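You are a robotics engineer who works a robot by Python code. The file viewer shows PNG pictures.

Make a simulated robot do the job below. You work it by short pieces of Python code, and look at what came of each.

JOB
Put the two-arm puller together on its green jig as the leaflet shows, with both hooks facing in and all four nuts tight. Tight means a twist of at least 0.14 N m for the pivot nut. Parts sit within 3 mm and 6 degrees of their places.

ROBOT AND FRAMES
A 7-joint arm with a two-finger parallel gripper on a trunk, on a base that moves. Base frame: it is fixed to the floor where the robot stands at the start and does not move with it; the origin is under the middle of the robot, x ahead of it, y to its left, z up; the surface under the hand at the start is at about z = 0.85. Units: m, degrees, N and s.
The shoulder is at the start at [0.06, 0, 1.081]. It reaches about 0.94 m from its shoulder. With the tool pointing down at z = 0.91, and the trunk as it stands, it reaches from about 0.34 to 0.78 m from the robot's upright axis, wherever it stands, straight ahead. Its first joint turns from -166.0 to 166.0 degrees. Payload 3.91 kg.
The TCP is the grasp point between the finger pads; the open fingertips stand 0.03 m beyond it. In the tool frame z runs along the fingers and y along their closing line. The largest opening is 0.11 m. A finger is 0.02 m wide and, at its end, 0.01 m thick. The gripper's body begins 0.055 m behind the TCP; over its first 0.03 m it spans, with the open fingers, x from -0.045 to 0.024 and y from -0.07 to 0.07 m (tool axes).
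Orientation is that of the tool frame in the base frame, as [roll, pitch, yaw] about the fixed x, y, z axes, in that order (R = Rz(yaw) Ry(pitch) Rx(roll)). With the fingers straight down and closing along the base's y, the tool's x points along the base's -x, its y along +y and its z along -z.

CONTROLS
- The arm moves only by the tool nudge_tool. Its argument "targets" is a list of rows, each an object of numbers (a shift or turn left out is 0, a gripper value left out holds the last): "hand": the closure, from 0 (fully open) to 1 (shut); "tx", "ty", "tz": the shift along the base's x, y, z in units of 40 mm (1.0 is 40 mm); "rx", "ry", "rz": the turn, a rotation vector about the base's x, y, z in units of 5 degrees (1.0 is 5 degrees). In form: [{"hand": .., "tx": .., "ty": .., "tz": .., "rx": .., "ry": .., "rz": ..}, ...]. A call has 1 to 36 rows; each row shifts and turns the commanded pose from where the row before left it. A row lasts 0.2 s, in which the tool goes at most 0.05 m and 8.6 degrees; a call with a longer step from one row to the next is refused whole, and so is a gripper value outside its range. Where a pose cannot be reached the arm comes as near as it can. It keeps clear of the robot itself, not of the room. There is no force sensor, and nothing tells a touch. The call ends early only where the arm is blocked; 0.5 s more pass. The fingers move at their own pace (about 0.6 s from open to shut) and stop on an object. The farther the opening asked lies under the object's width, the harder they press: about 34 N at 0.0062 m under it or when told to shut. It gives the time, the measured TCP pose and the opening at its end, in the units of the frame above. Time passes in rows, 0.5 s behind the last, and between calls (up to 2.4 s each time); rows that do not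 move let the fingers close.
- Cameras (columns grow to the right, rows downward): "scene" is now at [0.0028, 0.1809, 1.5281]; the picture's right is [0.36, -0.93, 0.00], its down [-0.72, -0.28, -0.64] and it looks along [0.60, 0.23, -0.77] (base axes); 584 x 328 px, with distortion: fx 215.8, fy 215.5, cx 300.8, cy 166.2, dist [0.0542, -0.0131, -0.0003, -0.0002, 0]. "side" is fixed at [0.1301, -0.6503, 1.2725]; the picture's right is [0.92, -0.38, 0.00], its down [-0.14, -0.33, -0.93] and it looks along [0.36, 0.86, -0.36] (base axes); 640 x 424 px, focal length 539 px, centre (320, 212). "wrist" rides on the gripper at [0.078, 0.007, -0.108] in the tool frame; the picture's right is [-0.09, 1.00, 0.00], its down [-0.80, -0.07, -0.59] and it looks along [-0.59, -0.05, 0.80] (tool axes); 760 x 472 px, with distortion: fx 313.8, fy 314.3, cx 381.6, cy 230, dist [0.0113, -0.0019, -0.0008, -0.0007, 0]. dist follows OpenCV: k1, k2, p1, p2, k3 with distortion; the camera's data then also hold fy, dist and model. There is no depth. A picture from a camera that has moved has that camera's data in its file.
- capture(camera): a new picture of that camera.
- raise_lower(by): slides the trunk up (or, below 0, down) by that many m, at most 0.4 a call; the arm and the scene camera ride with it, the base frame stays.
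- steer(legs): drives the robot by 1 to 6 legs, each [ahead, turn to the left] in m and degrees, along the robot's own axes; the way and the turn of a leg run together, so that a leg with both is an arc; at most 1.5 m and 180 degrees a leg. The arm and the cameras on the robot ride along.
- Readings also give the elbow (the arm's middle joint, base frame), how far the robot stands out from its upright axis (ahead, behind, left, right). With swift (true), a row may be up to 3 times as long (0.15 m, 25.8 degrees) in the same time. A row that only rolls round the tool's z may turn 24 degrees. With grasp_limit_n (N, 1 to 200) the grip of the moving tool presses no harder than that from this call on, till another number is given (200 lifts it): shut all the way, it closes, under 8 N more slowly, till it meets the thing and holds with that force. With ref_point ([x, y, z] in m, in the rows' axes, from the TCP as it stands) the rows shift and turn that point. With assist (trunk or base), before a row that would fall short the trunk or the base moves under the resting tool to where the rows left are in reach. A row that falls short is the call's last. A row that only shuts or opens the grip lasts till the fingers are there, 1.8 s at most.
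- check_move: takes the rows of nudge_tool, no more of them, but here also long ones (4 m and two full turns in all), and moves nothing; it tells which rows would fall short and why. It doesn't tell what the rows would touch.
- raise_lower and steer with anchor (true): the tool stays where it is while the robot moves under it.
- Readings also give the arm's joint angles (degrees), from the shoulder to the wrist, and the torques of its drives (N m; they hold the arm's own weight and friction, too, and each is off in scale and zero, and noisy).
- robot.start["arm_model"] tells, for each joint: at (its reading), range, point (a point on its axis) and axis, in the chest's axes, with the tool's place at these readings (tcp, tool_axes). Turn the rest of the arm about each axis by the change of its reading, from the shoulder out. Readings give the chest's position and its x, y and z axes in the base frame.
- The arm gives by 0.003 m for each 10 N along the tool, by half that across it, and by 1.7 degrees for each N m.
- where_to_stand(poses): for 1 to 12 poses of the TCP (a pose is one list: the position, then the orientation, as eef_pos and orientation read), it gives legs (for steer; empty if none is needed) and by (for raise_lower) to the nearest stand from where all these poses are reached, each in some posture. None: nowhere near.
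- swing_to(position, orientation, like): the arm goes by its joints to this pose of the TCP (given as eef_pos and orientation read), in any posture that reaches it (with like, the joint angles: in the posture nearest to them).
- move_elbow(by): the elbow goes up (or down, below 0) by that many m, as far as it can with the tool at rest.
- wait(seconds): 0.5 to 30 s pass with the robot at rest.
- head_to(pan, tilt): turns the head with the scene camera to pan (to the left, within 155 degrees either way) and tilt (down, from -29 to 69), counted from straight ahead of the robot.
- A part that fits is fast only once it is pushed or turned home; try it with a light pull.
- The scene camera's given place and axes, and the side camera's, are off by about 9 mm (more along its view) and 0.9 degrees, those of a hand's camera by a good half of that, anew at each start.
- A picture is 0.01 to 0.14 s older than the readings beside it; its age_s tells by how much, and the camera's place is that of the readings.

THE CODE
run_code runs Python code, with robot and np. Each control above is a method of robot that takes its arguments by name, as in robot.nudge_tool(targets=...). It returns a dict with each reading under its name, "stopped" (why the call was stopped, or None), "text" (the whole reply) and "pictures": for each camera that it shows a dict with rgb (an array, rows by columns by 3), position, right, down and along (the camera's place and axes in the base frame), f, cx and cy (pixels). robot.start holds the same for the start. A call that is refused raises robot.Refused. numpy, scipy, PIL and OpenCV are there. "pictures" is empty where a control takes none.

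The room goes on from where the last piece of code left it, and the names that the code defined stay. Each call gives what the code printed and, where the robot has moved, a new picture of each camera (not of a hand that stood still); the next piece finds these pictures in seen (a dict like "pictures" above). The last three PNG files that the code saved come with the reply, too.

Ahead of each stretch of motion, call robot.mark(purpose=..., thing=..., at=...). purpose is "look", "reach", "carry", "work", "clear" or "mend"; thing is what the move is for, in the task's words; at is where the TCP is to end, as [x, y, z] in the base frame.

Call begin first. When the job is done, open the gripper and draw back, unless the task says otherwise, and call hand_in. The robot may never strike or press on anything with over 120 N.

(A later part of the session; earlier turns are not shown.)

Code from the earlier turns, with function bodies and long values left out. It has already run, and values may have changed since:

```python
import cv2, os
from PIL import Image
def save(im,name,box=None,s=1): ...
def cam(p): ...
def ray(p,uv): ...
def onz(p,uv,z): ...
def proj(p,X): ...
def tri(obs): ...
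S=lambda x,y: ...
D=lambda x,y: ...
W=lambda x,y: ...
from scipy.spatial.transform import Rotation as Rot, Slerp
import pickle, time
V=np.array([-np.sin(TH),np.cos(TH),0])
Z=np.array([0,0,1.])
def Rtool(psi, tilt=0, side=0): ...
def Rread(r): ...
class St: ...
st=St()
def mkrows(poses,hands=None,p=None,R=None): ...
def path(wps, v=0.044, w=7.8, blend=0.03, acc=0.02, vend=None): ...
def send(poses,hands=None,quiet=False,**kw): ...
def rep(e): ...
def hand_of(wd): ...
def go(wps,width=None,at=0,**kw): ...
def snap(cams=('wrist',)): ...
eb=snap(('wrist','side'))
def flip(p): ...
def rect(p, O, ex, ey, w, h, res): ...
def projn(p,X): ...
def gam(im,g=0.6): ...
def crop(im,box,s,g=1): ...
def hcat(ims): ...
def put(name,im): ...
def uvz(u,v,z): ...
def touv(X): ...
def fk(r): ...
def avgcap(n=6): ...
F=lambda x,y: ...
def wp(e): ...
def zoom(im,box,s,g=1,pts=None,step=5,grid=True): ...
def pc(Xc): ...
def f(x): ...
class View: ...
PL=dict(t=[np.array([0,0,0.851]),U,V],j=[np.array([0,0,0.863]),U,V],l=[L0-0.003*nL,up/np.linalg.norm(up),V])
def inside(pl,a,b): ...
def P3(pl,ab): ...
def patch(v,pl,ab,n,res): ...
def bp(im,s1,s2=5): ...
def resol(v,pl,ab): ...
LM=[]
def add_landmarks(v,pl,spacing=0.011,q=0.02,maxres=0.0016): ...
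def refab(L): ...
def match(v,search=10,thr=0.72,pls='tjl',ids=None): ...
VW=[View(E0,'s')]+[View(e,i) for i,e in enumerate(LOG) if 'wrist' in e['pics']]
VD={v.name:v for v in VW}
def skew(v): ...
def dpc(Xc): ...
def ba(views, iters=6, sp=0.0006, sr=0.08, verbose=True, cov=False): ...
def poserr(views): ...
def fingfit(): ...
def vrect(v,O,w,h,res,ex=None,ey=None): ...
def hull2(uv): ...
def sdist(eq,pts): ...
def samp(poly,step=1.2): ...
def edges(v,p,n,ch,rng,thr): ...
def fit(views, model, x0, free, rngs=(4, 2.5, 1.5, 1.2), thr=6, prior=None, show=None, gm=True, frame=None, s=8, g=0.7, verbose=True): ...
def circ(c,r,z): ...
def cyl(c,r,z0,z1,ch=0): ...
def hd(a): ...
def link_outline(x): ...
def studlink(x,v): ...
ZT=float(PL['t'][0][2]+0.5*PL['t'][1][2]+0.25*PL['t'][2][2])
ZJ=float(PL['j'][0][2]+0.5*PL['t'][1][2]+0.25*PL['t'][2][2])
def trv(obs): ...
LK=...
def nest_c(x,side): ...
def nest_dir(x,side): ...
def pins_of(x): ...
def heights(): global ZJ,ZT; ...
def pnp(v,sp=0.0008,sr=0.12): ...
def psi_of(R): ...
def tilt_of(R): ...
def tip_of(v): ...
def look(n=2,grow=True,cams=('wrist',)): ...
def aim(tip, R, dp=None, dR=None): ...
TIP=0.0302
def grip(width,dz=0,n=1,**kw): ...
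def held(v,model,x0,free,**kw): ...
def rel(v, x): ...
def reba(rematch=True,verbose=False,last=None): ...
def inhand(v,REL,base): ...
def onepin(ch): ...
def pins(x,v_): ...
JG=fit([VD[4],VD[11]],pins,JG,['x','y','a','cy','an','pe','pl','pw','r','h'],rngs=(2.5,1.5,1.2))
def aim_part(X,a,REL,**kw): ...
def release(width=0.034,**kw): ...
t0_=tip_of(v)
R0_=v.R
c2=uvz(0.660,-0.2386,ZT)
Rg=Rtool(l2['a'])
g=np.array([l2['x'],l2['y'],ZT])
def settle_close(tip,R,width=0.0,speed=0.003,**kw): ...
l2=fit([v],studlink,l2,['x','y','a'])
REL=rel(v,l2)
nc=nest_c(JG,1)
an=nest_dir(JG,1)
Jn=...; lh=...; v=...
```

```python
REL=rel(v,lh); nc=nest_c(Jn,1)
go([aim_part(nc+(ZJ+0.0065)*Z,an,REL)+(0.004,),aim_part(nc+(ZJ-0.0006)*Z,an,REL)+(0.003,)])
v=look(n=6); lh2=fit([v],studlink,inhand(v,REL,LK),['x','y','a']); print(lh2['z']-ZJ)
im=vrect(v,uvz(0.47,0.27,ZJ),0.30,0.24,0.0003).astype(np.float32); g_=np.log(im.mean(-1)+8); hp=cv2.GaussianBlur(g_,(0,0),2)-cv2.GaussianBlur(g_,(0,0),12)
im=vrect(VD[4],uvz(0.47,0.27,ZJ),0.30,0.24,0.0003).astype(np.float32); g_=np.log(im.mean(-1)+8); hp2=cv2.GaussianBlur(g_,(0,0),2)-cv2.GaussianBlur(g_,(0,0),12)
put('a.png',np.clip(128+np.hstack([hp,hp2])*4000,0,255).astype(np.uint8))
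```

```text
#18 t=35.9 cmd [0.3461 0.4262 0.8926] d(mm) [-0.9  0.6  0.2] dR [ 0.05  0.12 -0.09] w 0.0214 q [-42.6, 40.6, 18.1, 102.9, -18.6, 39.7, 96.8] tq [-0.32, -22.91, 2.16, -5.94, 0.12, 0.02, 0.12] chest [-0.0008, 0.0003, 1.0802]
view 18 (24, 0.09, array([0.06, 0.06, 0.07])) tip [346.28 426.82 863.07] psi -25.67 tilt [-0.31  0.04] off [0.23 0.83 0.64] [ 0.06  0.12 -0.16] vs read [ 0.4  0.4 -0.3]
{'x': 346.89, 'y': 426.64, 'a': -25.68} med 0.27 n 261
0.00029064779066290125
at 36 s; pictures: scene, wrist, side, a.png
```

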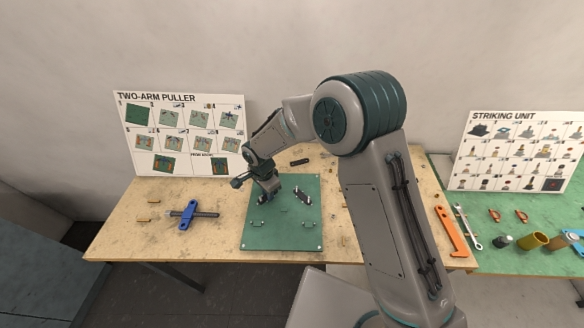

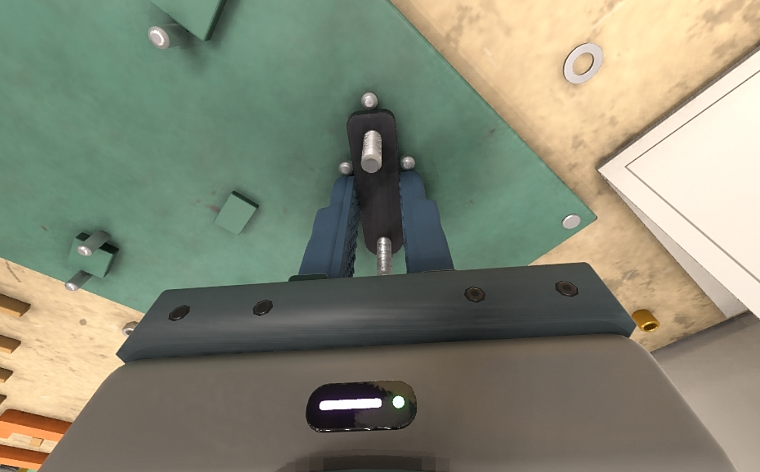

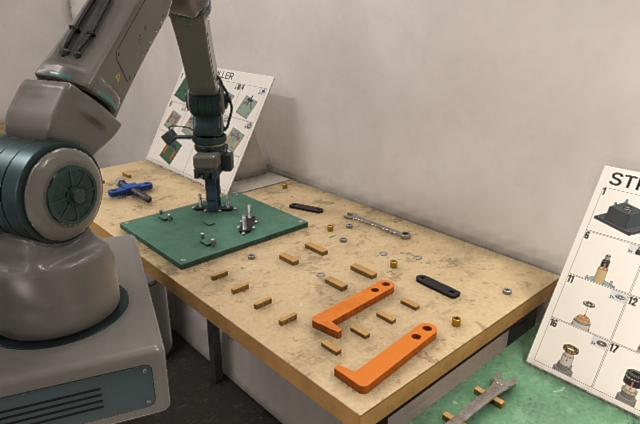

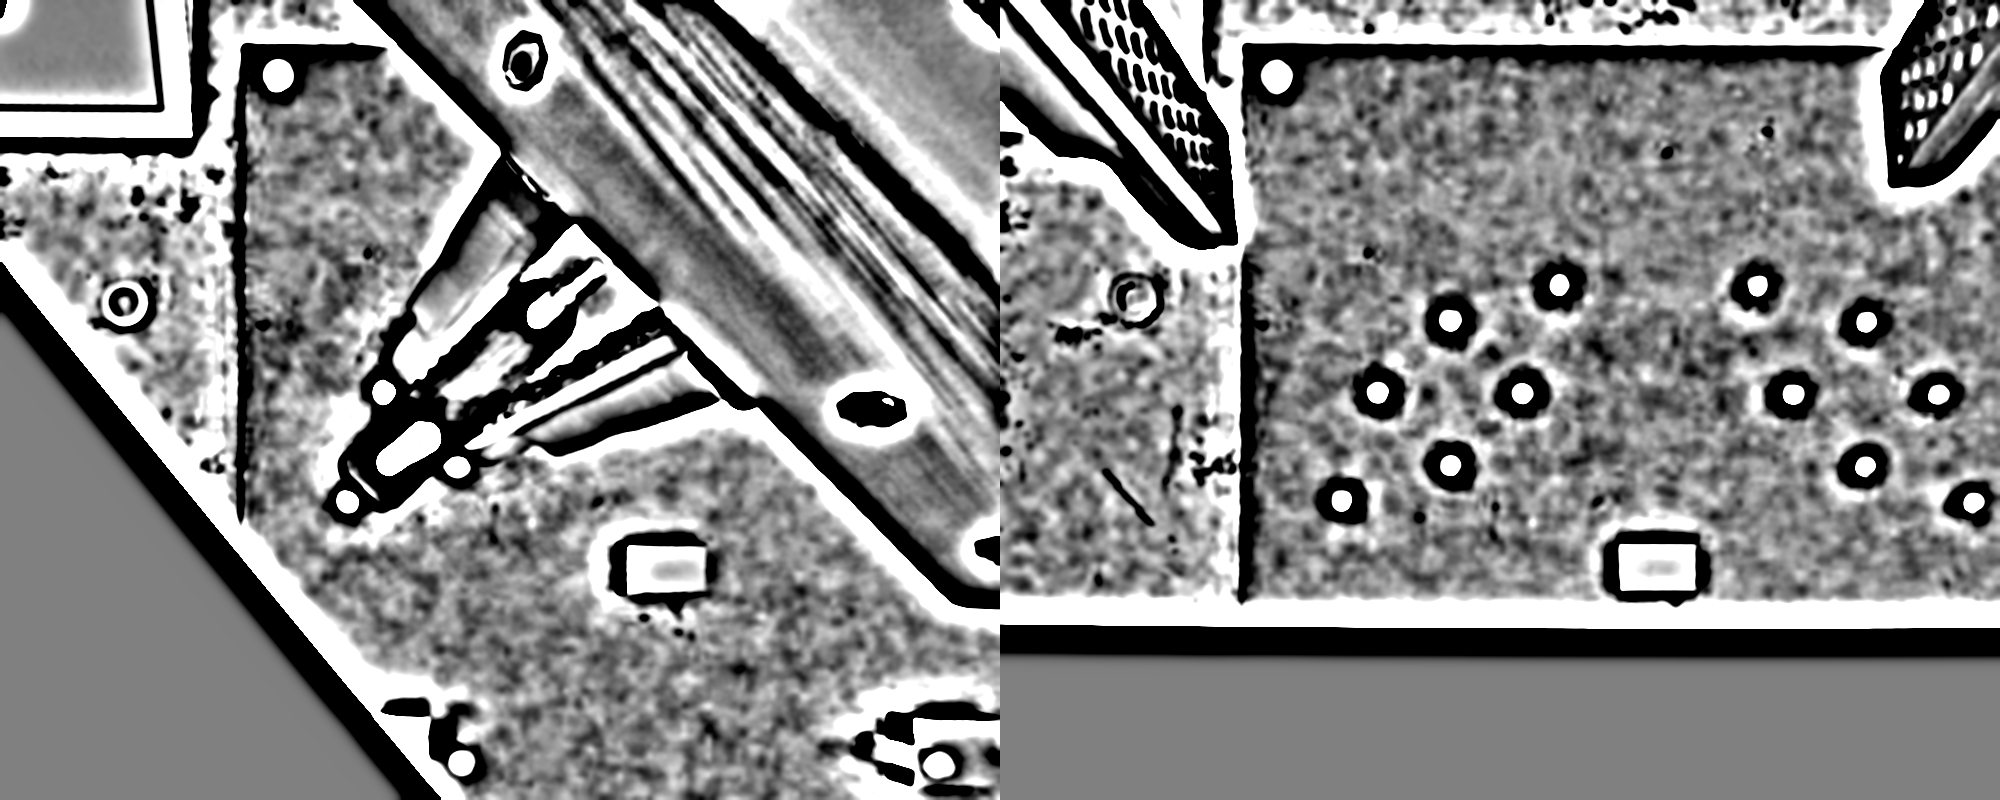

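```python
JU=hd(JG['a']);JV=hd(JG['a']+90);JO=np.array([JG['x'],JG['y'],0])
_in0=inside
def inside(pl,a,b):
    ok=_in0(pl,a,b)
    if pl=='j':
        ok=(a>0.305)&(a<0.562)&(b>0.118)&(b<0.327)
        for (ua,vb,du,dv) in ((0.419,0.222,0.022,0.028),(0.362,0.305,0.028,0.038),(0.362,0.139,0.028,0.038)):
            ok=ok&~((np.abs(a-ua)<du)&(np.abs(b-vb)<dv))
    if pl=='t':
        ok=(a>0.275)&(a<0.74)&(b>-0.335)&(b<0.80)&~((a>0.285)&(a<0.592)&(b>0.085)&(b<0.358))&~((a>0.55)&(b>0.355))
    return ok
def add_landmarks(v,pl,spacing=0.012,q=0.002,maxres=0.0012):
    res=0.0005
    lo,hi={'t':((0.27,-0.34),(0.76,0.81)),'j':((0.29,0.10),(0.58,0.345))}[pl]
    A,B=np.meshgrid(np.arange(lo[0],hi[0],res),np.arange(lo[1],hi[1],res),indexing='ij')
    X=P3(pl,np.stack([A,B],-1)); c,R=v.cam(); Xc=(X-c)@R
    ok=(Xc[...,2]>0.03); Xc[~ok]=(0,5,1); ok&=np.abs(Xc[...,:2]/Xc[...,2:]).max(-1)<1.5; Xc[~ok]=(0,1.5,1)
    uv=pc(Xc).astype(np.float32)
    im=cv2.remap(v.g,uv[...,0],uv[...,1],cv2.INTER_CUBIC); m=cv2.remap(v.masks()[pl].astype(np.uint8),uv[...,0],uv[...,1],cv2.INTER_NEAREST)*ok
    k=45 if pl=='t' else 55
    m=cv2.erode(m.astype(np.uint8),np.ones((k,k),np.uint8))*inside(pl,A,B).astype(np.uint8)
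    if pl=='j': spacing=0.013
    for L in LM:
        if L['pl']==pl and not L.get('dead'):
            y,x=int((L['ab'][0]-lo[0])/res),int((L['ab'][1]-lo[1])/res)
            if 0<=y<m.shape[0] and 0<=x<m.shape[1] and ok[y,x] and L['res']<1.5*resol(v,pl,L['ab']): cv2.circle(m,(x,y),int(spacing/res),0,-1)
    if m.sum()==0: return 0
    f=cv2.goodFeaturesToTrack(bp(im,1.5,6),120,q,spacing/res,mask=m,blockSize=15)
    n=0
    if f is None: return 0
    for x,y in f.reshape(-1,2):
        ab=np.array([lo[0]+y*res,lo[1]+x*res]); rs_=resol(v,pl,ab)
        if rs_>maxres: continue
        LM.append(dict(pl=pl,ab=ab,ref=v,uv=v.proj(P3(pl,ab)),res=rs_)); v.obs[len(LM)-1]=(LM[-1]['uv'],0.15); n+=1
    return n
def bpm(im,m,s1):
    m=m.astype(np.float32); lo=cv2.GaussianBlur(im*m,(0,0),5)/(cv2.GaussianBlur(m,(0,0),5)+1e-4)
    return cv2.GaussianBlur((im-lo)*m,(0,0),s1)
def match(v,search=10,thr=0.7,pls='tj',ids=None):
    cnt=0; c,R=v.cam()
    for i,L in enumerate(LM):
        if L['ref'] is v or L['pl'] not in pls or (ids is not None and i not in ids) or L.get('dead'): continue
        v.obs.pop(i,None)
        Xc=(P3(L['pl'],L['ab'])-c)@R
        if Xc[2]<0.05 or abs(Xc[0]/Xc[2])>1.2 or abs(Xc[1]/Xc[2])>0.74: continue
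        q=pc(Xc).astype(int)
        if not(0<=q[0]<760 and 0<=q[1]<472) or not v.masks()[L['pl']][q[1],q[0]]: continue
        ab=refab(L); rv=resol(v,L['pl'],ab)
        if rv>0.002: continue
        J=L['pl']=='j'
        res=max(0.0006 if J else 0.0004,0.6*max(rv,L['res'])); n=max(11,int(round((0.011 if J else 0.008)/res)))
        I,m=patch(v,L['pl'],ab,n+search+4,res)
        if I is None or m[search+4:-search-4,search+4:-search-4].mean()<0.99: continue
        T,mt=patch(L['ref'],L['pl'],ab,n+search+4,res)
        if T is None: continue
        rm=max(rv,L['res']); s0=1.0 if J else 0.75
        Ib=bpm(I,m,np.sqrt(s0**2+0.5*(rm**2-rv**2)/res**2))[4:-4,4:-4]; Tb=bpm(T,mt,np.sqrt(s0**2+0.5*(rm**2-L['res']**2)/res**2))[search+4:-search-4,search+4:-search-4]
        C=cv2.matchTemplate(Ib,Tb,cv2.TM_CCOEFF_NORMED); y,x=np.unravel_index(C.argmax(),C.shape)
        if C[y,x]<(thr-0.08 if J else thr) or min(x,y)==0 or max(x,y)==2*search: continue
        N=C[y-1:y+2,x-1:x+2].astype(float); g=np.array([N[2,1]-N[0,1],N[1,2]-N[1,0]])/2
        Hs=np.array([[N[2,1]-2*N[1,1]+N[0,1],(N[2,2]-N[2,0]-N[0,2]+N[0,0])/4],[0,N[1,2]-2*N[1,1]+N[1,0]]]);Hs[1,0]=Hs[0,1]
        ev=np.linalg.eigvalsh(-Hs)
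        if ev[0]<0.02: continue
        d=-np.linalg.solve(Hs,g)
        if np.abs(d).max()>1: continue
        abm=ab+(np.array([y,x])-search+d)*res
        sig=np.clip(np.sqrt((1-C[y,x])/ev[0])*0.15*res/rv,0.15,1.0)
        v.obs[i]=(v.proj(P3(L['pl'],abm)),sig); cnt+=1
    return cnt
for i,L in enumerate(LM):
    if L['pl']=='j' and not inside('j',*L['ab']):
        L['dead']=True
        for w_ in VW: w_.obs.pop(i,None)
t0=time.time()
for n_ in (18,12,4,11,17): print(n_,add_landmarks(VD[n_],'j'),add_landmarks(VD[n_],'t'))
reba(verbose=True); print(time.time()-t0,len(LM))
def bush(x,v_): return [(cyl((x['x'],x['y']),x['r'],x['z'],x['z']+x['h']),'brass')]
B0=dict(r=0.006,h=0.012,z=ZT)
X=trv([(VD[11],(113,217)),(VD[7],(34,65)),(VD[4],(186,235))])[0]; print(X)
b2=fit([VD[11],VD[12],VD[7],VD[4]],bush,dict(B0,x=X[0],y=X[1]),['x','y','r','h'],s=12)
X=trv([(VD[10],(483,256)),(VD[3],(242,129))])[0]; print(X)
b1=fit([VD[10],VD[3],VD[18]],bush,dict(B0,x=X[0],y=X[1]),['x','y','r','h'],s=12)
X=trv([(VD[14],(106,165)),(VD[15],(39,219))])[0]; print(X)
b4=fit([VD[14],VD[15],VD['s']],bush,dict(B0,x=X[0],y=X[1]),['x','y','r','h'],s=12)
put('a.png',hcat([b2['_im']])); put('b.png',hcat([b1['_im'],b4['_im']]))
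```

```text
18 38 9
12 19 10
4 47 42
11 4 4
17 3 3
[('s', 99, 0.05), (2, 60, 0.04), (3, 120, 0.05), (4, 162, 0.05), (5, 25, 0.02), (6, 40, 0.03), (7, 97, 0.04), (8, 69, 0.04), (9, 72, 0.04), (10, 78, 0.04), (11, 147, 0.06), (12, 137, 0.06), (14, 93, 0.03), (15, 81, 0.04), (16, 86, 0.04), (17, 85, 0.07), (18, 83, 0.07)]
HE [  79.5109    8.7334 -114.5159] [ 0.1223 -0.0428  0.1226] hw 0.00946 zt 0.85018 zj 0.86220 tilt 4e-05 -2e-05
finger rms 0.35
10.299851894378662 714
[0.5434 0.2521 0.8566]
{'x': 543.23, 'y': 252.39, 'r': 6.04, 'h': 9.99} med 0.36 n 223
[0.5311 0.5319 0.8429]
{'x': 541.77, 'y': 536.44, 'r': 3.89, 'h': 9.04} med 0.54 n 30
[ 0.5695 -0.1284  0.8569]
{'x': 569.41, 'y': -129.55, 'r': 6.15, 'h': 9.79} med 0.16 n 172
at 36 s; pictures: none, as the robot has not moved
```

```python
def put(name,im):
    if im.ndim==2: im=np.dstack([im]*3)
    h,w=im.shape[:2]; H=max(h,int(w/3.5),260); W_=max(w,int(h/3),260)
    Image.fromarray(np.pad(im,((0,H-h),(0,W_-w),(0,0)))).save(name)
B0=dict(r=0.006,h=0.010,z=ZT)
X=trv([(VD[10],(483,256)),(VD[3],(242,170))])[0]; print(X)
b1=fit([VD[10],VD[3],VD[18],VD[9]],bush,dict(B0,x=X[0],y=X[1]),['x','y','r','h'],s=12)
put('a.png',b1['_im']); put('b.png',b2['_im'])
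print(touv(np.array([b1['x'],b1['y'],0])))
# leaflet's right edge and its foot
for uv in ((598,170),(700,285),(745,325)): pass
print('foot',touv(VD[7].onz([(548,0),(491,243),(600,246)],ZT+0.002)))
O_,a_,b_=PL['l']; n_=np.cross(a_,b_)
for vv,uv in ((VD[18],(598,170)),(VD[18],(757,316)),(VD[7],(572,0)),(VD[7],(713,258))):
    c,d=vv.ray(uv); print('edge',touv(c+d[0]*((O_-c)@n_)/(d[0]@n_)))
print('wall',touv(VD[7].onz([(100,255),(400,251)],ZT)),touv(VD[15].onz([(700,10),(520,240)],ZT)))
put('c.png',zoom(eb['pics']['side']['rgb'],(140,40,330,220),6))
```

```text
[0.5444 0.5378 0.8583]
{'x': 547.39, 'y': 539.14, 'r': 6.04, 'h': 10.13} med 0.22 n 70
[0.6977 0.3218 0.    ]
foot [[0.5692 0.3627 0.8522]
 [0.7473 0.3639 0.8522]
 [0.7532 0.4649 0.8522]]
edge [0.554  0.3628 0.8563]
edge [0.5956 0.3626 0.9285]
edge [0.5691 0.3615 0.8824]
edge [0.6363 0.3729 0.9989]
wall [[0.755  0.0014 0.8502]
 [0.7566 0.2811 0.8502]] [[ 0.7523 -0.1271  0.8502]
 [ 0.7515 -0.2449  0.8502]]
at 36 s; pictures: a.png, c.png
```

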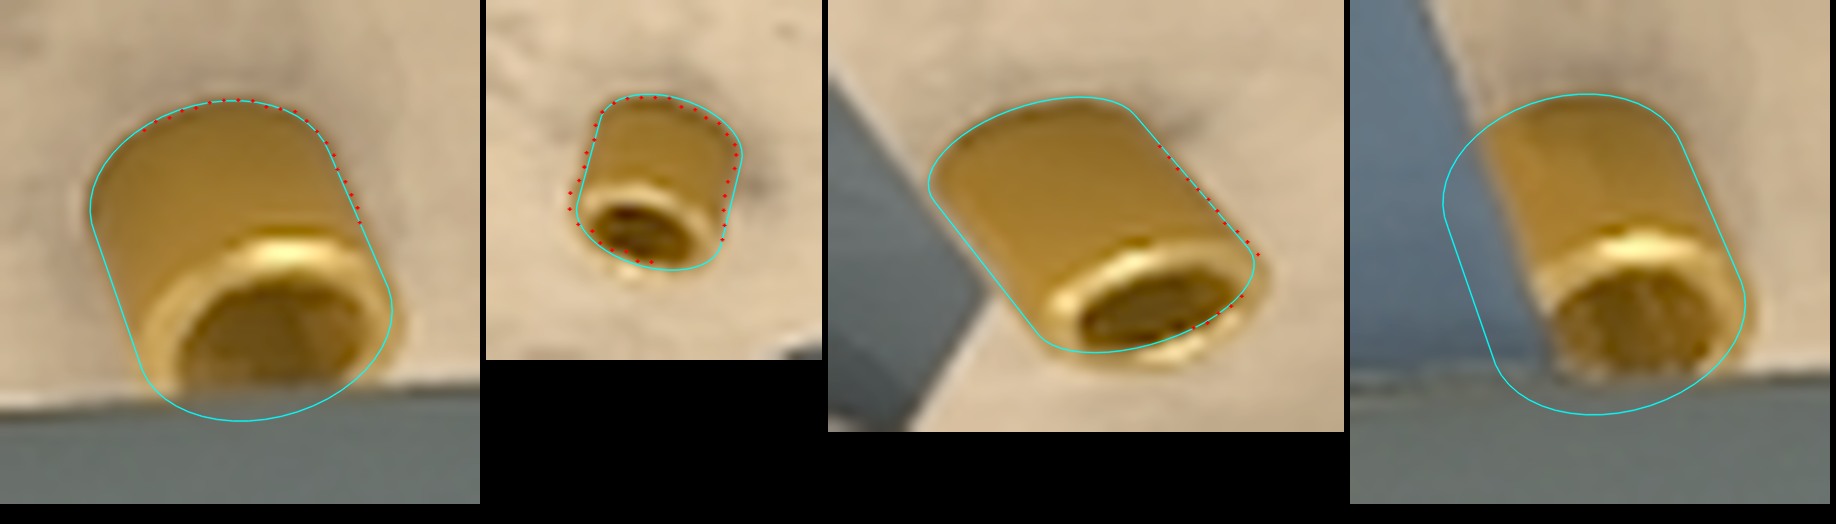

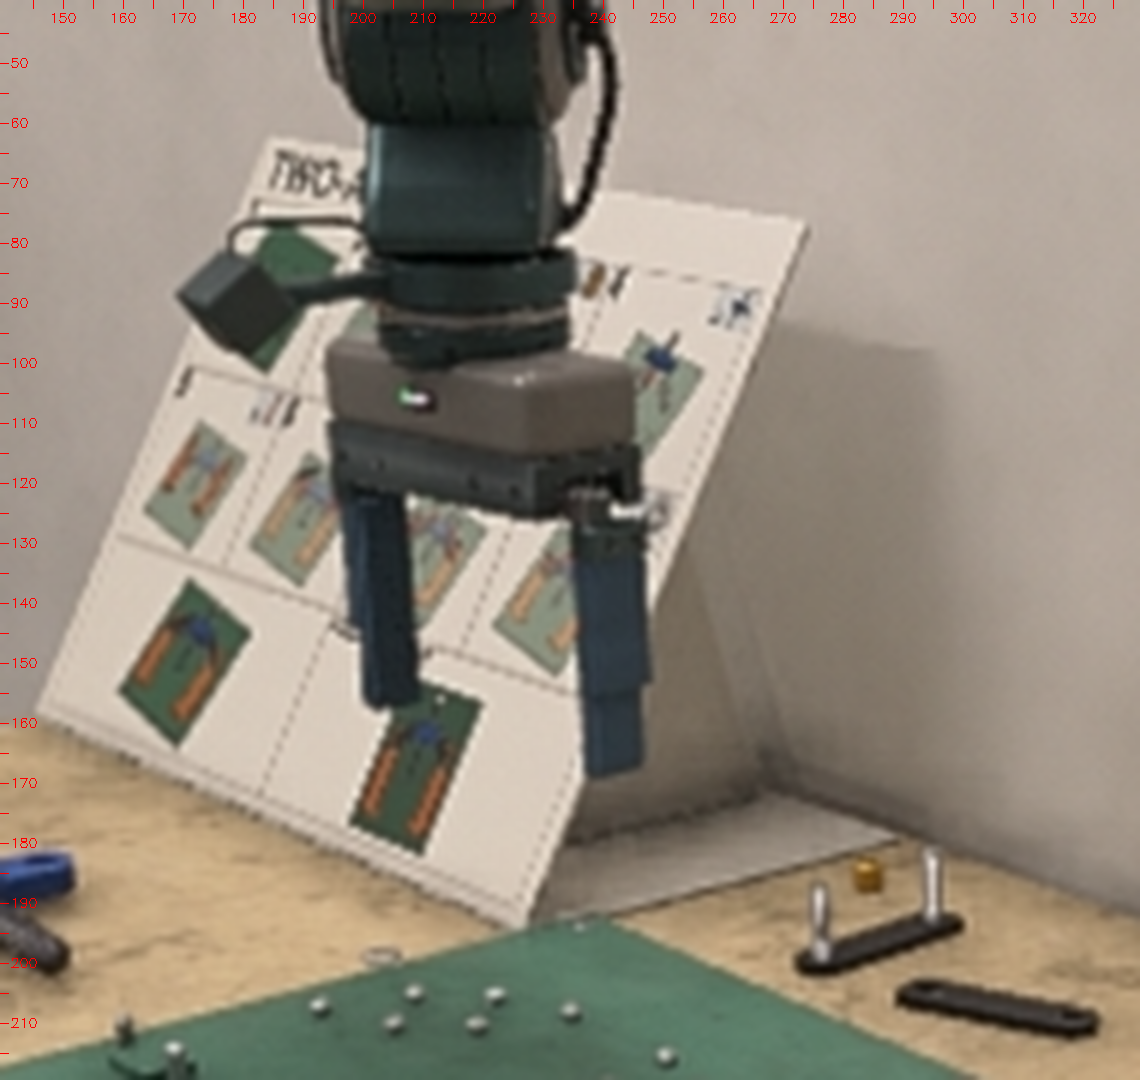

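```python
def nearside(lim=-0.35):
    def k(v_,p,n):
        c,R=v_.cam(); nad=-R[2]            # downward direction in camera axes
        x=np.c_[(p[:,0]-381.6)/313.8,(p[:,1]-230)/314.3]
        d=nad[:2][None]-x*nad[2]; d/=np.linalg.norm(d,axis=1)[:,None]
        return (n*d).sum(1)>lim
    return k
def bush(x,v_):
    c=(x['x'],x['y'])
    return [(circ(c,x['ri'],x['z']+x['h']),'dark',None,'thru'),(cyl(c,x['r'],x['z'],x['z']+x['h']),'any',nearside())]
B0=dict(r=0.006,h=0.0118,ri=0.0044,z=ZT)
b2=fit([VD[11],VD[12],VD[7],VD[4]],bush,dict(B0,x=b2['x'],y=b2['y']),['x','y','r','h','ri'],rngs=(2.5,1.5,1.2),s=12)
b4=fit([VD[14],VD[15],VD['s']],bush,dict(B0,x=b4['x'],y=b4['y']),['x','y','r','h','ri'],rngs=(2.5,1.5,1.2),s=12)
b1=fit([VD[10],VD[3],VD[18],VD[9]],bush,dict(B0,x=b1['x'],y=b1['y']),['x','y','r','h','ri'],rngs=(2.5,1.5,1.2),s=12,gm=False)
put('a.png',hcat([b2['_im'],b4['_im']]))
Rb=Rtool(75,35); fb=hd(75); g1=np.array([b1['x'],b1['y'],ZT])+0.004*fb+0.0068*Z; zb=Rb.apply([0,0,1])
pre=g1-0.05*zb+0.01*Z
print(robot.check_move(targets=mkrows([aim(tip_of(v)+0.06*Z,v.R),aim(g1-0.11*zb,Rb),aim(pre,Rb),aim(g1,Rb)]))['text'])
def body_pts(tip,R,w=0.03):
    P=[(x,y,z) for x in(-0.045,0.024) for y in(-0.058,0.058) for z in(-0.055,-0.115)]
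    return touv(np.array(tip)+R.apply(np.array(P)-[0,0,TIP]))
print(body_pts(g1,Rb))
```

```text
{'x': 543.2, 'y': 252.41, 'r': 6.25, 'h': 11.58, 'ri': 4.39} med 0.25 n 292
{'x': 569.55, 'y': -129.26, 'r': 6.3, 'h': 11.38, 'ri': 4.35} med 0.13 n 230
{'x': 547.37, 'y': 539.13, 'r': 6.32, 'h': 11.29, 'ri': 4.42} med 0.2 n 253
every row is in reach
[[0.7407 0.2822 0.9526]
 [0.7211 0.2539 1.0017]
 [0.6454 0.3484 0.9526]
 [0.6258 0.3201 1.0017]
 [0.7084 0.2358 0.913 ]
 [0.6888 0.2075 0.9622]
 [0.6132 0.302  0.913 ]
 [0.5935 0.2737 0.9622]]
at 36 s; pictures: scene, wrist, side
```

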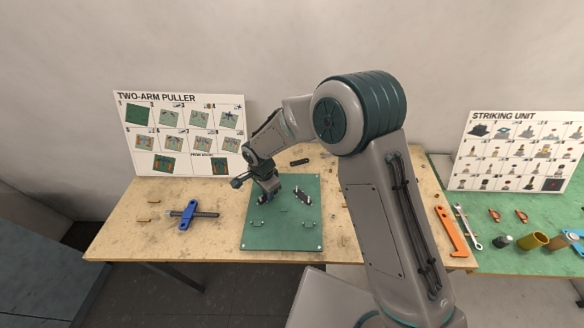

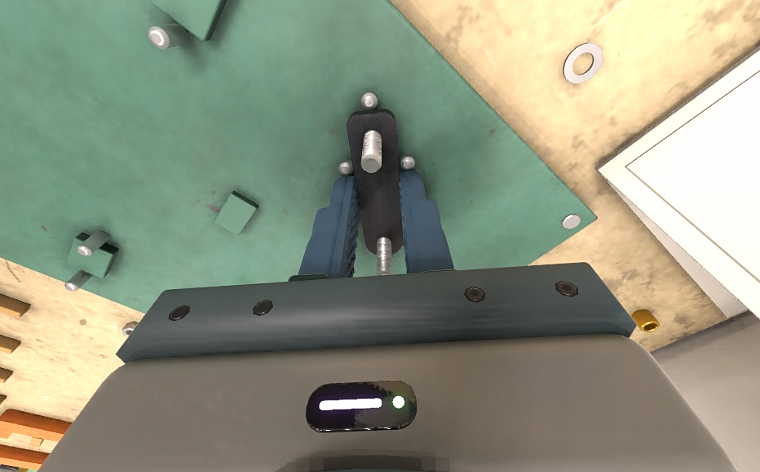

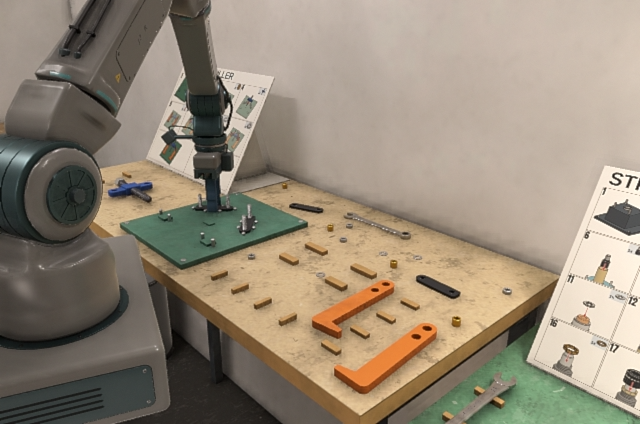

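```python
B0=dict(r=0.00625,h=0.0115,ri=0.0044,z=ZT)
robot.mark(purpose="clear",thing="link with studs in the left nest",at=list(st.p+0.05*Z))
t0_=tip_of(v); R0_=v.R
release(0.034,quiet=True)
robot.mark(purpose="reach",thing="bush by the leaflet",at=list(g1-TIP*zb))
go([aim(t0_+0.07*Z,R0_),aim(g1-0.11*zb,Rb),aim(g1-0.03*zb,Rb)+(0.03,)],blend=0.025)
v=look(n=4,cams=('wrist','side'))
b1=fit([v,VD[10],VD[3],VD[18]],bush,dict(B0,x=b1['x'],y=b1['y']),['x','y','h','r'],rngs=(2.5,1.5,1.2),s=12,gm=False,show='a.png')
```

```text
#20 t=40.7 cmd [0.5392 0.5089 0.9057] d(mm) [-1.2  0.3  0.2] dR [-0.07 -0.2  -0.11] w 0.0343 q [-13.3, 61.7, 47.8, 83.0, -48.4, 23.0, -3.2] tq [-0.54, -26.64, 6.64, -4.89, 0.05, -0.81, 0.15] chest [-0.0009, 0.0001, 1.0804]
view 20 (30, 0.1, array([0.03, 0.06, 0.06])) tip [543.33 525.35 880.89] psi 75.30 tilt [31.72 -8.74] off [-0.46 -0.27 -0.07] [-0.   -0.13 -0.05] vs read [ 0.6 -0.1 -0.2]
{'x': 547.23, 'y': 539.08, 'h': 11.47, 'r': 6.29} med 0.21 n 286
at 41 s; pictures: scene, wrist, side, a.png
```

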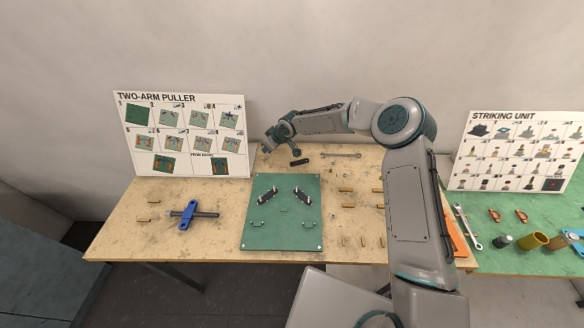

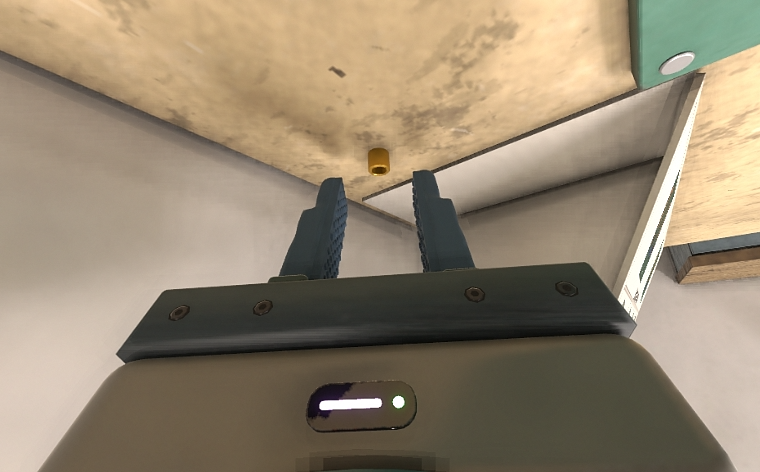

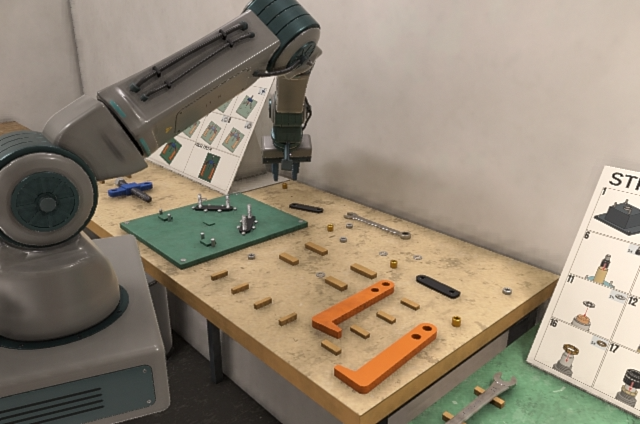

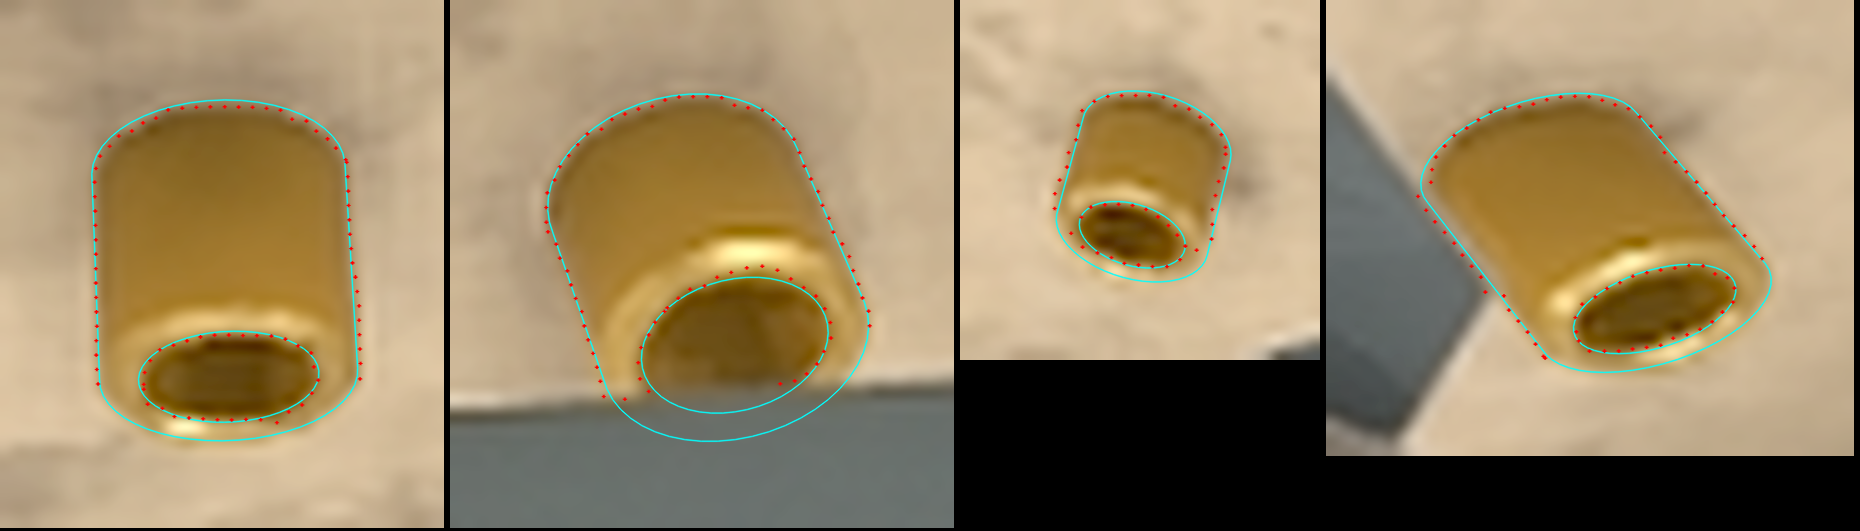

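```python
g1=np.array([b1['x'],b1['y'],ZT])+0.004*fb+0.007*Z
go([aim(g1,Rb)+(0.012,)],width=0.026,quiet=True)
grip(0.0,grasp_limit_n=25)
v=look(n=4)
bh=fit([v],bush,b1,['x','y'],rngs=(2.5,1.5,1.2),s=14,gm=False,show='a.png'); 
put('b.png',zoom(v.u8,(330,150,430,240),10,0.7))
REL=rel(v,bh); print(REL)
```

```text
#22 t=42.8 cmd [0.5442 0.5265 0.882 ] d(mm) [-0.3 -0.3 -0.6] dR [ 0.08  0.19 -0.12] w 0.0117 q [-15.7, 65.9, 47.2, 78.2, -48.4, 23.4, -4.5] tq [-0.54, -26.35, 7.35, -4.85, 0.14, -0.67, 0.09] chest [-0.0008, 0.0001, 1.0804]
view 22 (55, 0.14, array([0.02, 0.02, 0.05])) tip [548.76 542.5  856.76] psi 74.82 tilt [31.89 -8.2 ] off [ 0.2  -0.79 -0.53] [0.16 0.19 0.02] vs read [ 0.5 -0.4 -0.2]
{'x': 548.35, 'y': 539.83} med 0.4 n 83
(array([ 0.006 , -0.0003,  0.0038]), np.float64(-74.82404945351978))
at 43 s; pictures: scene, wrist, side, a.png, b.png
```

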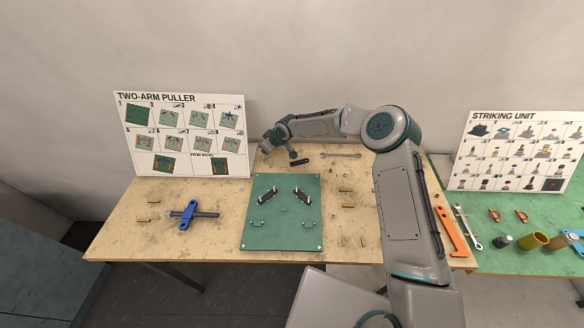

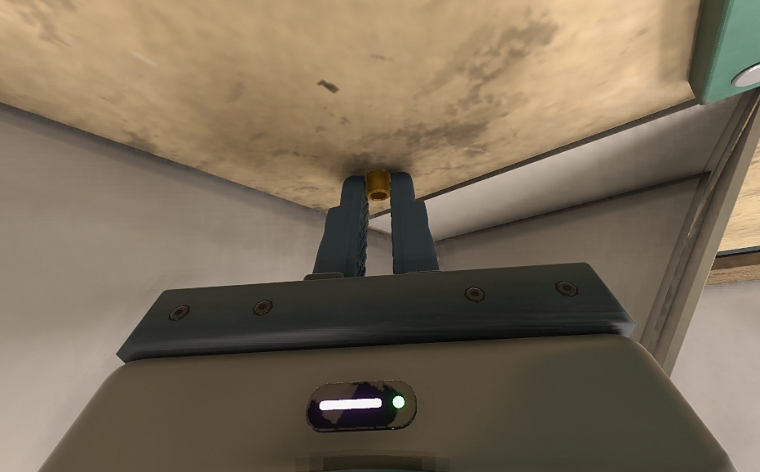

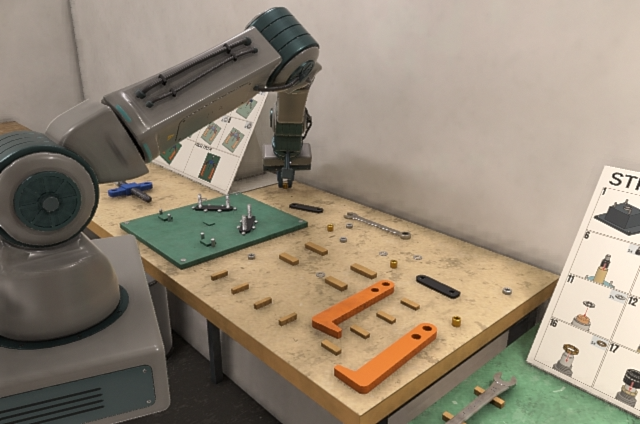

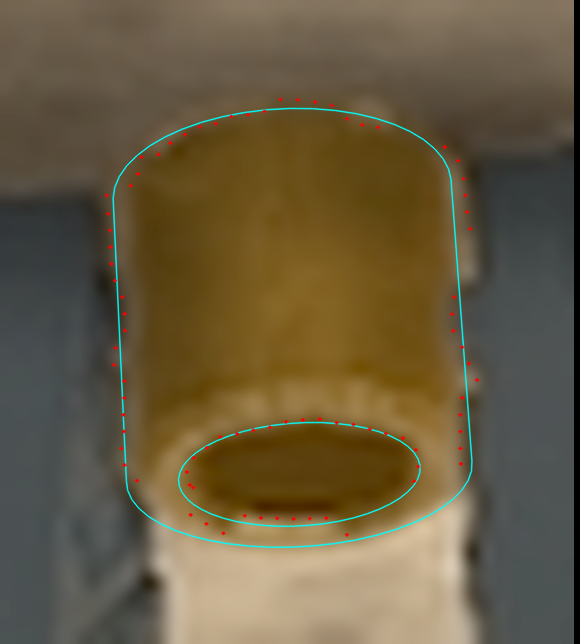

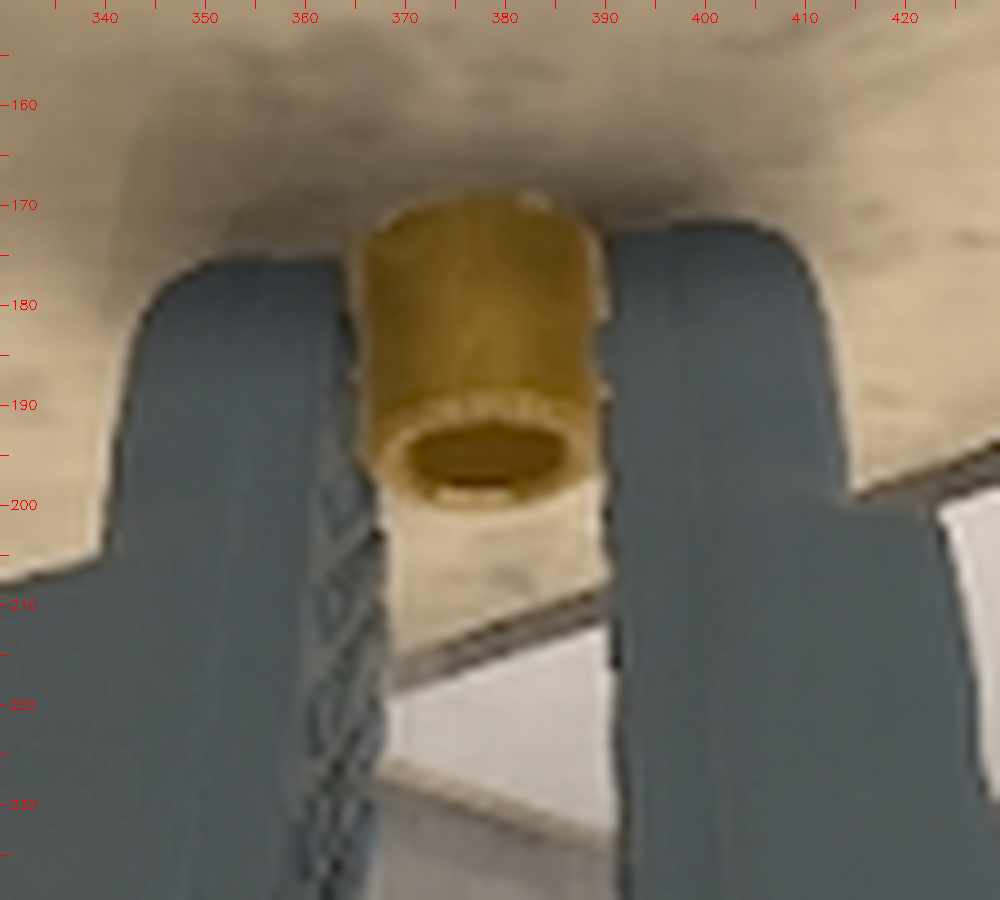

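```python
def tilted(P,x):
    if not x.get('at'): return P
    c=np.array([x['x'],x['y'],x['z']]); return c+Rot.from_rotvec(hd(x['apsi']+90)*np.radians(x['at'])).apply(P-c)
def bush(x,v_):
    c=(x['x'],x['y']);z=x['z'];ch=x['ch']
    body=np.vstack([circ(c,x['r']-ch,z),circ(c,x['r'],z+ch),circ(c,x['r'],z+x['h']-ch),circ(c,x['r']-ch,z+x['h'])])
    return [(tilted(circ(c,x['ri'],z+x['h']-x['dh']),x),'dark',None,'thru'),(tilted(body,x),x.get('chan','any'),nearside(x.get('lim',-0.35)))]
B0=dict(r=0.00625,h=0.0118,ri=0.0044,z=ZT,ch=0.0005,dh=0.0003)
q=fit([VD[20],VD[10],VD[3],VD[18]],bush,dict(B0,x=b1['x'],y=b1['y']),['x','y','h','r','ri','ch'],rngs=(2,1.5,1.2),s=12,gm=False)
q2=fit([VD[11],VD[12],VD[7],VD[4]],bush,dict(B0,x=b2['x'],y=b2['y']),['x','y','r','h','ri','ch'],rngs=(2.,1.5,1.2),s=12)
q4=fit([VD[14],VD[15],VD['s']],bush,dict(B0,x=b4['x'],y=b4['y']),['x','y','r','h','ri','ch'],rngs=(2.,1.5,1.2),s=12)
for chan in ('any','brass'):
    qq=fit([VD[20]],bush,dict(q,chan=chan,lim=-2),['x','y'],rngs=(2,1.5,1.2),s=14,gm=False)
    bh=fit([v],bush,dict(q,x=bh['x'],y=bh['y'],chan=chan,lim=-2),['x','y'],rngs=(2,1.5,1.2),s=14,gm=False)
    bt=fit([v],bush,dict(bh,at=0.01,apsi=75),['x','y','at'],rngs=(2,1.5,1.2),s=14,gm=False)
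put('a.png',hcat([qq['_im'],bh['_im'],bt['_im']]))
```

```text
{'x': 547.08, 'y': 538.93, 'h': 11.89, 'r': 6.36, 'ri': 4.37, 'ch': 0.58} med 0.14 n 283
{'x': 542.96, 'y': 252.45, 'r': 6.36, 'h': 12.06, 'ri': 4.4, 'ch': 0.65} med 0.11 n 291
{'x': 569.76, 'y': -128.75, 'r': 6.31, 'h': 12.08, 'ri': 4.34, 'ch': 0.64} med 0.1 n 228
{'x': 547.13, 'y': 539.01} med 0.12 n 94
{'x': 548.11, 'y': 539.42} med 0.3 n 108
{'x': 548.02, 'y': 539.28, 'at': 0.86} med 0.27 n 109
{'x': 547.2, 'y': 539.17} med 0.22 n 100
{'x': 548.27, 'y': 539.47} med 0.38 n 108
{'x': 548.24, 'y': 539.29, 'at': 0.92} med 0.35 n 109
at 43 s; pictures: a.png
```

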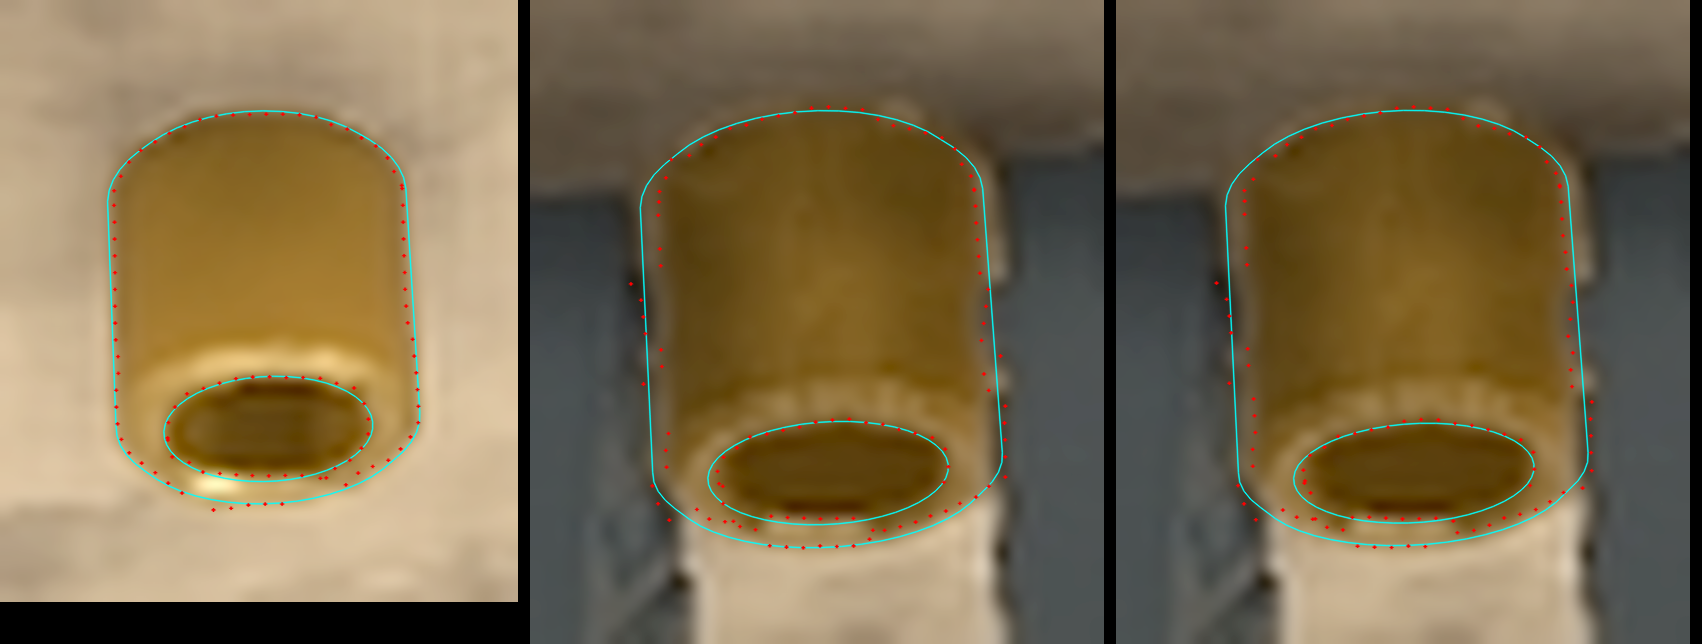

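```python
B0=dict(r=0.0063,h=0.012,ri=0.00437,z=ZT,ch=0.0006,dh=0.0003)
def grasp_rel(v,x): return dict(d=v.R.inv().apply(np.array([x['x'],x['y'],x['z']])-tip_of(v)),R=v.R,a=x.get('a',0.0))
def aimh(X,G,turn=0,**kw):
    R=Rot.from_euler('z',turn,degrees=True)*G['R']; return aim(np.array(X)-R.apply(G['d']),R,**kw)
def heldpos(v,G): return tip_of(v)+v.R.apply(G['d'])
def heldx(v,G,base):
    X=heldpos(v,G); return dict(base,x=X[0],y=X[1],z=X[2],a=G['a']+(v.R*G['R'].inv()).as_rotvec(degrees=True)[2])
G=grasp_rel(v,dict(x=0.54815,y=0.5393,z=ZT)); print(G['d'])
lL=dict(lh2,z=ZJ); lR=dict(LK,x=0.38757,y=0.31186,a=-115.56,z=ZJ)
def studs_of(l): c=np.array([l['x'],l['y'],0]); return c-0.03*hd(l['a']),c+0.03*hd(l['a'])
SP={}; SP['LO'],SP['LI']=studs_of(lL); SP['RI'],SP['RO']=studs_of(lR); ZS=ZJ+0.0343
robot.mark(purpose="carry",thing="bush, onto the left link's inner stud",at=list(aimh(SP['LI']+(ZJ+0.006)*Z,G)[0]))
X0=heldpos(v,G)
go([aimh(X0-0.07*zb+0.01*Z,G),aimh(SP['LI']+(ZS+0.025)*Z,G),aimh(SP['LI']+(ZS+0.0035)*Z,G)+(0.012,)],blend=0.02)
v=look(n=4)
put('b.png',zoom(v.u8,(300,90,470,220),8,0.7))
```

```text
[ 0.0064 -0.0003  0.0035]
#23 t=45.2 cmd [0.37   0.4008 0.9318] d(mm) [-1.1 -0.6 -0.6] dR [ 0.1   0.27 -0.07] w 0.0117 q [-21.6, 31.4, 28.4, 125.8, -44.2, -5.7, 12.6] tq [-0.08, -18.62, 2.41, -4.76, 0.03, -0.69, 0.11] chest [0.0002, -0.0002, 1.0816]
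view 23 (70, 0.17, array([0.03, 0.03, 0.03])) tip [373.99 416.81 907.33] psi 74.77 tilt [31.84 -8.19] off [-0.35 -0.79  0.24] [ 0.11  0.23 -0.02] vs read [0.5 0.5 0.3]
at 45 s; pictures: scene, wrist, side, b.png
```

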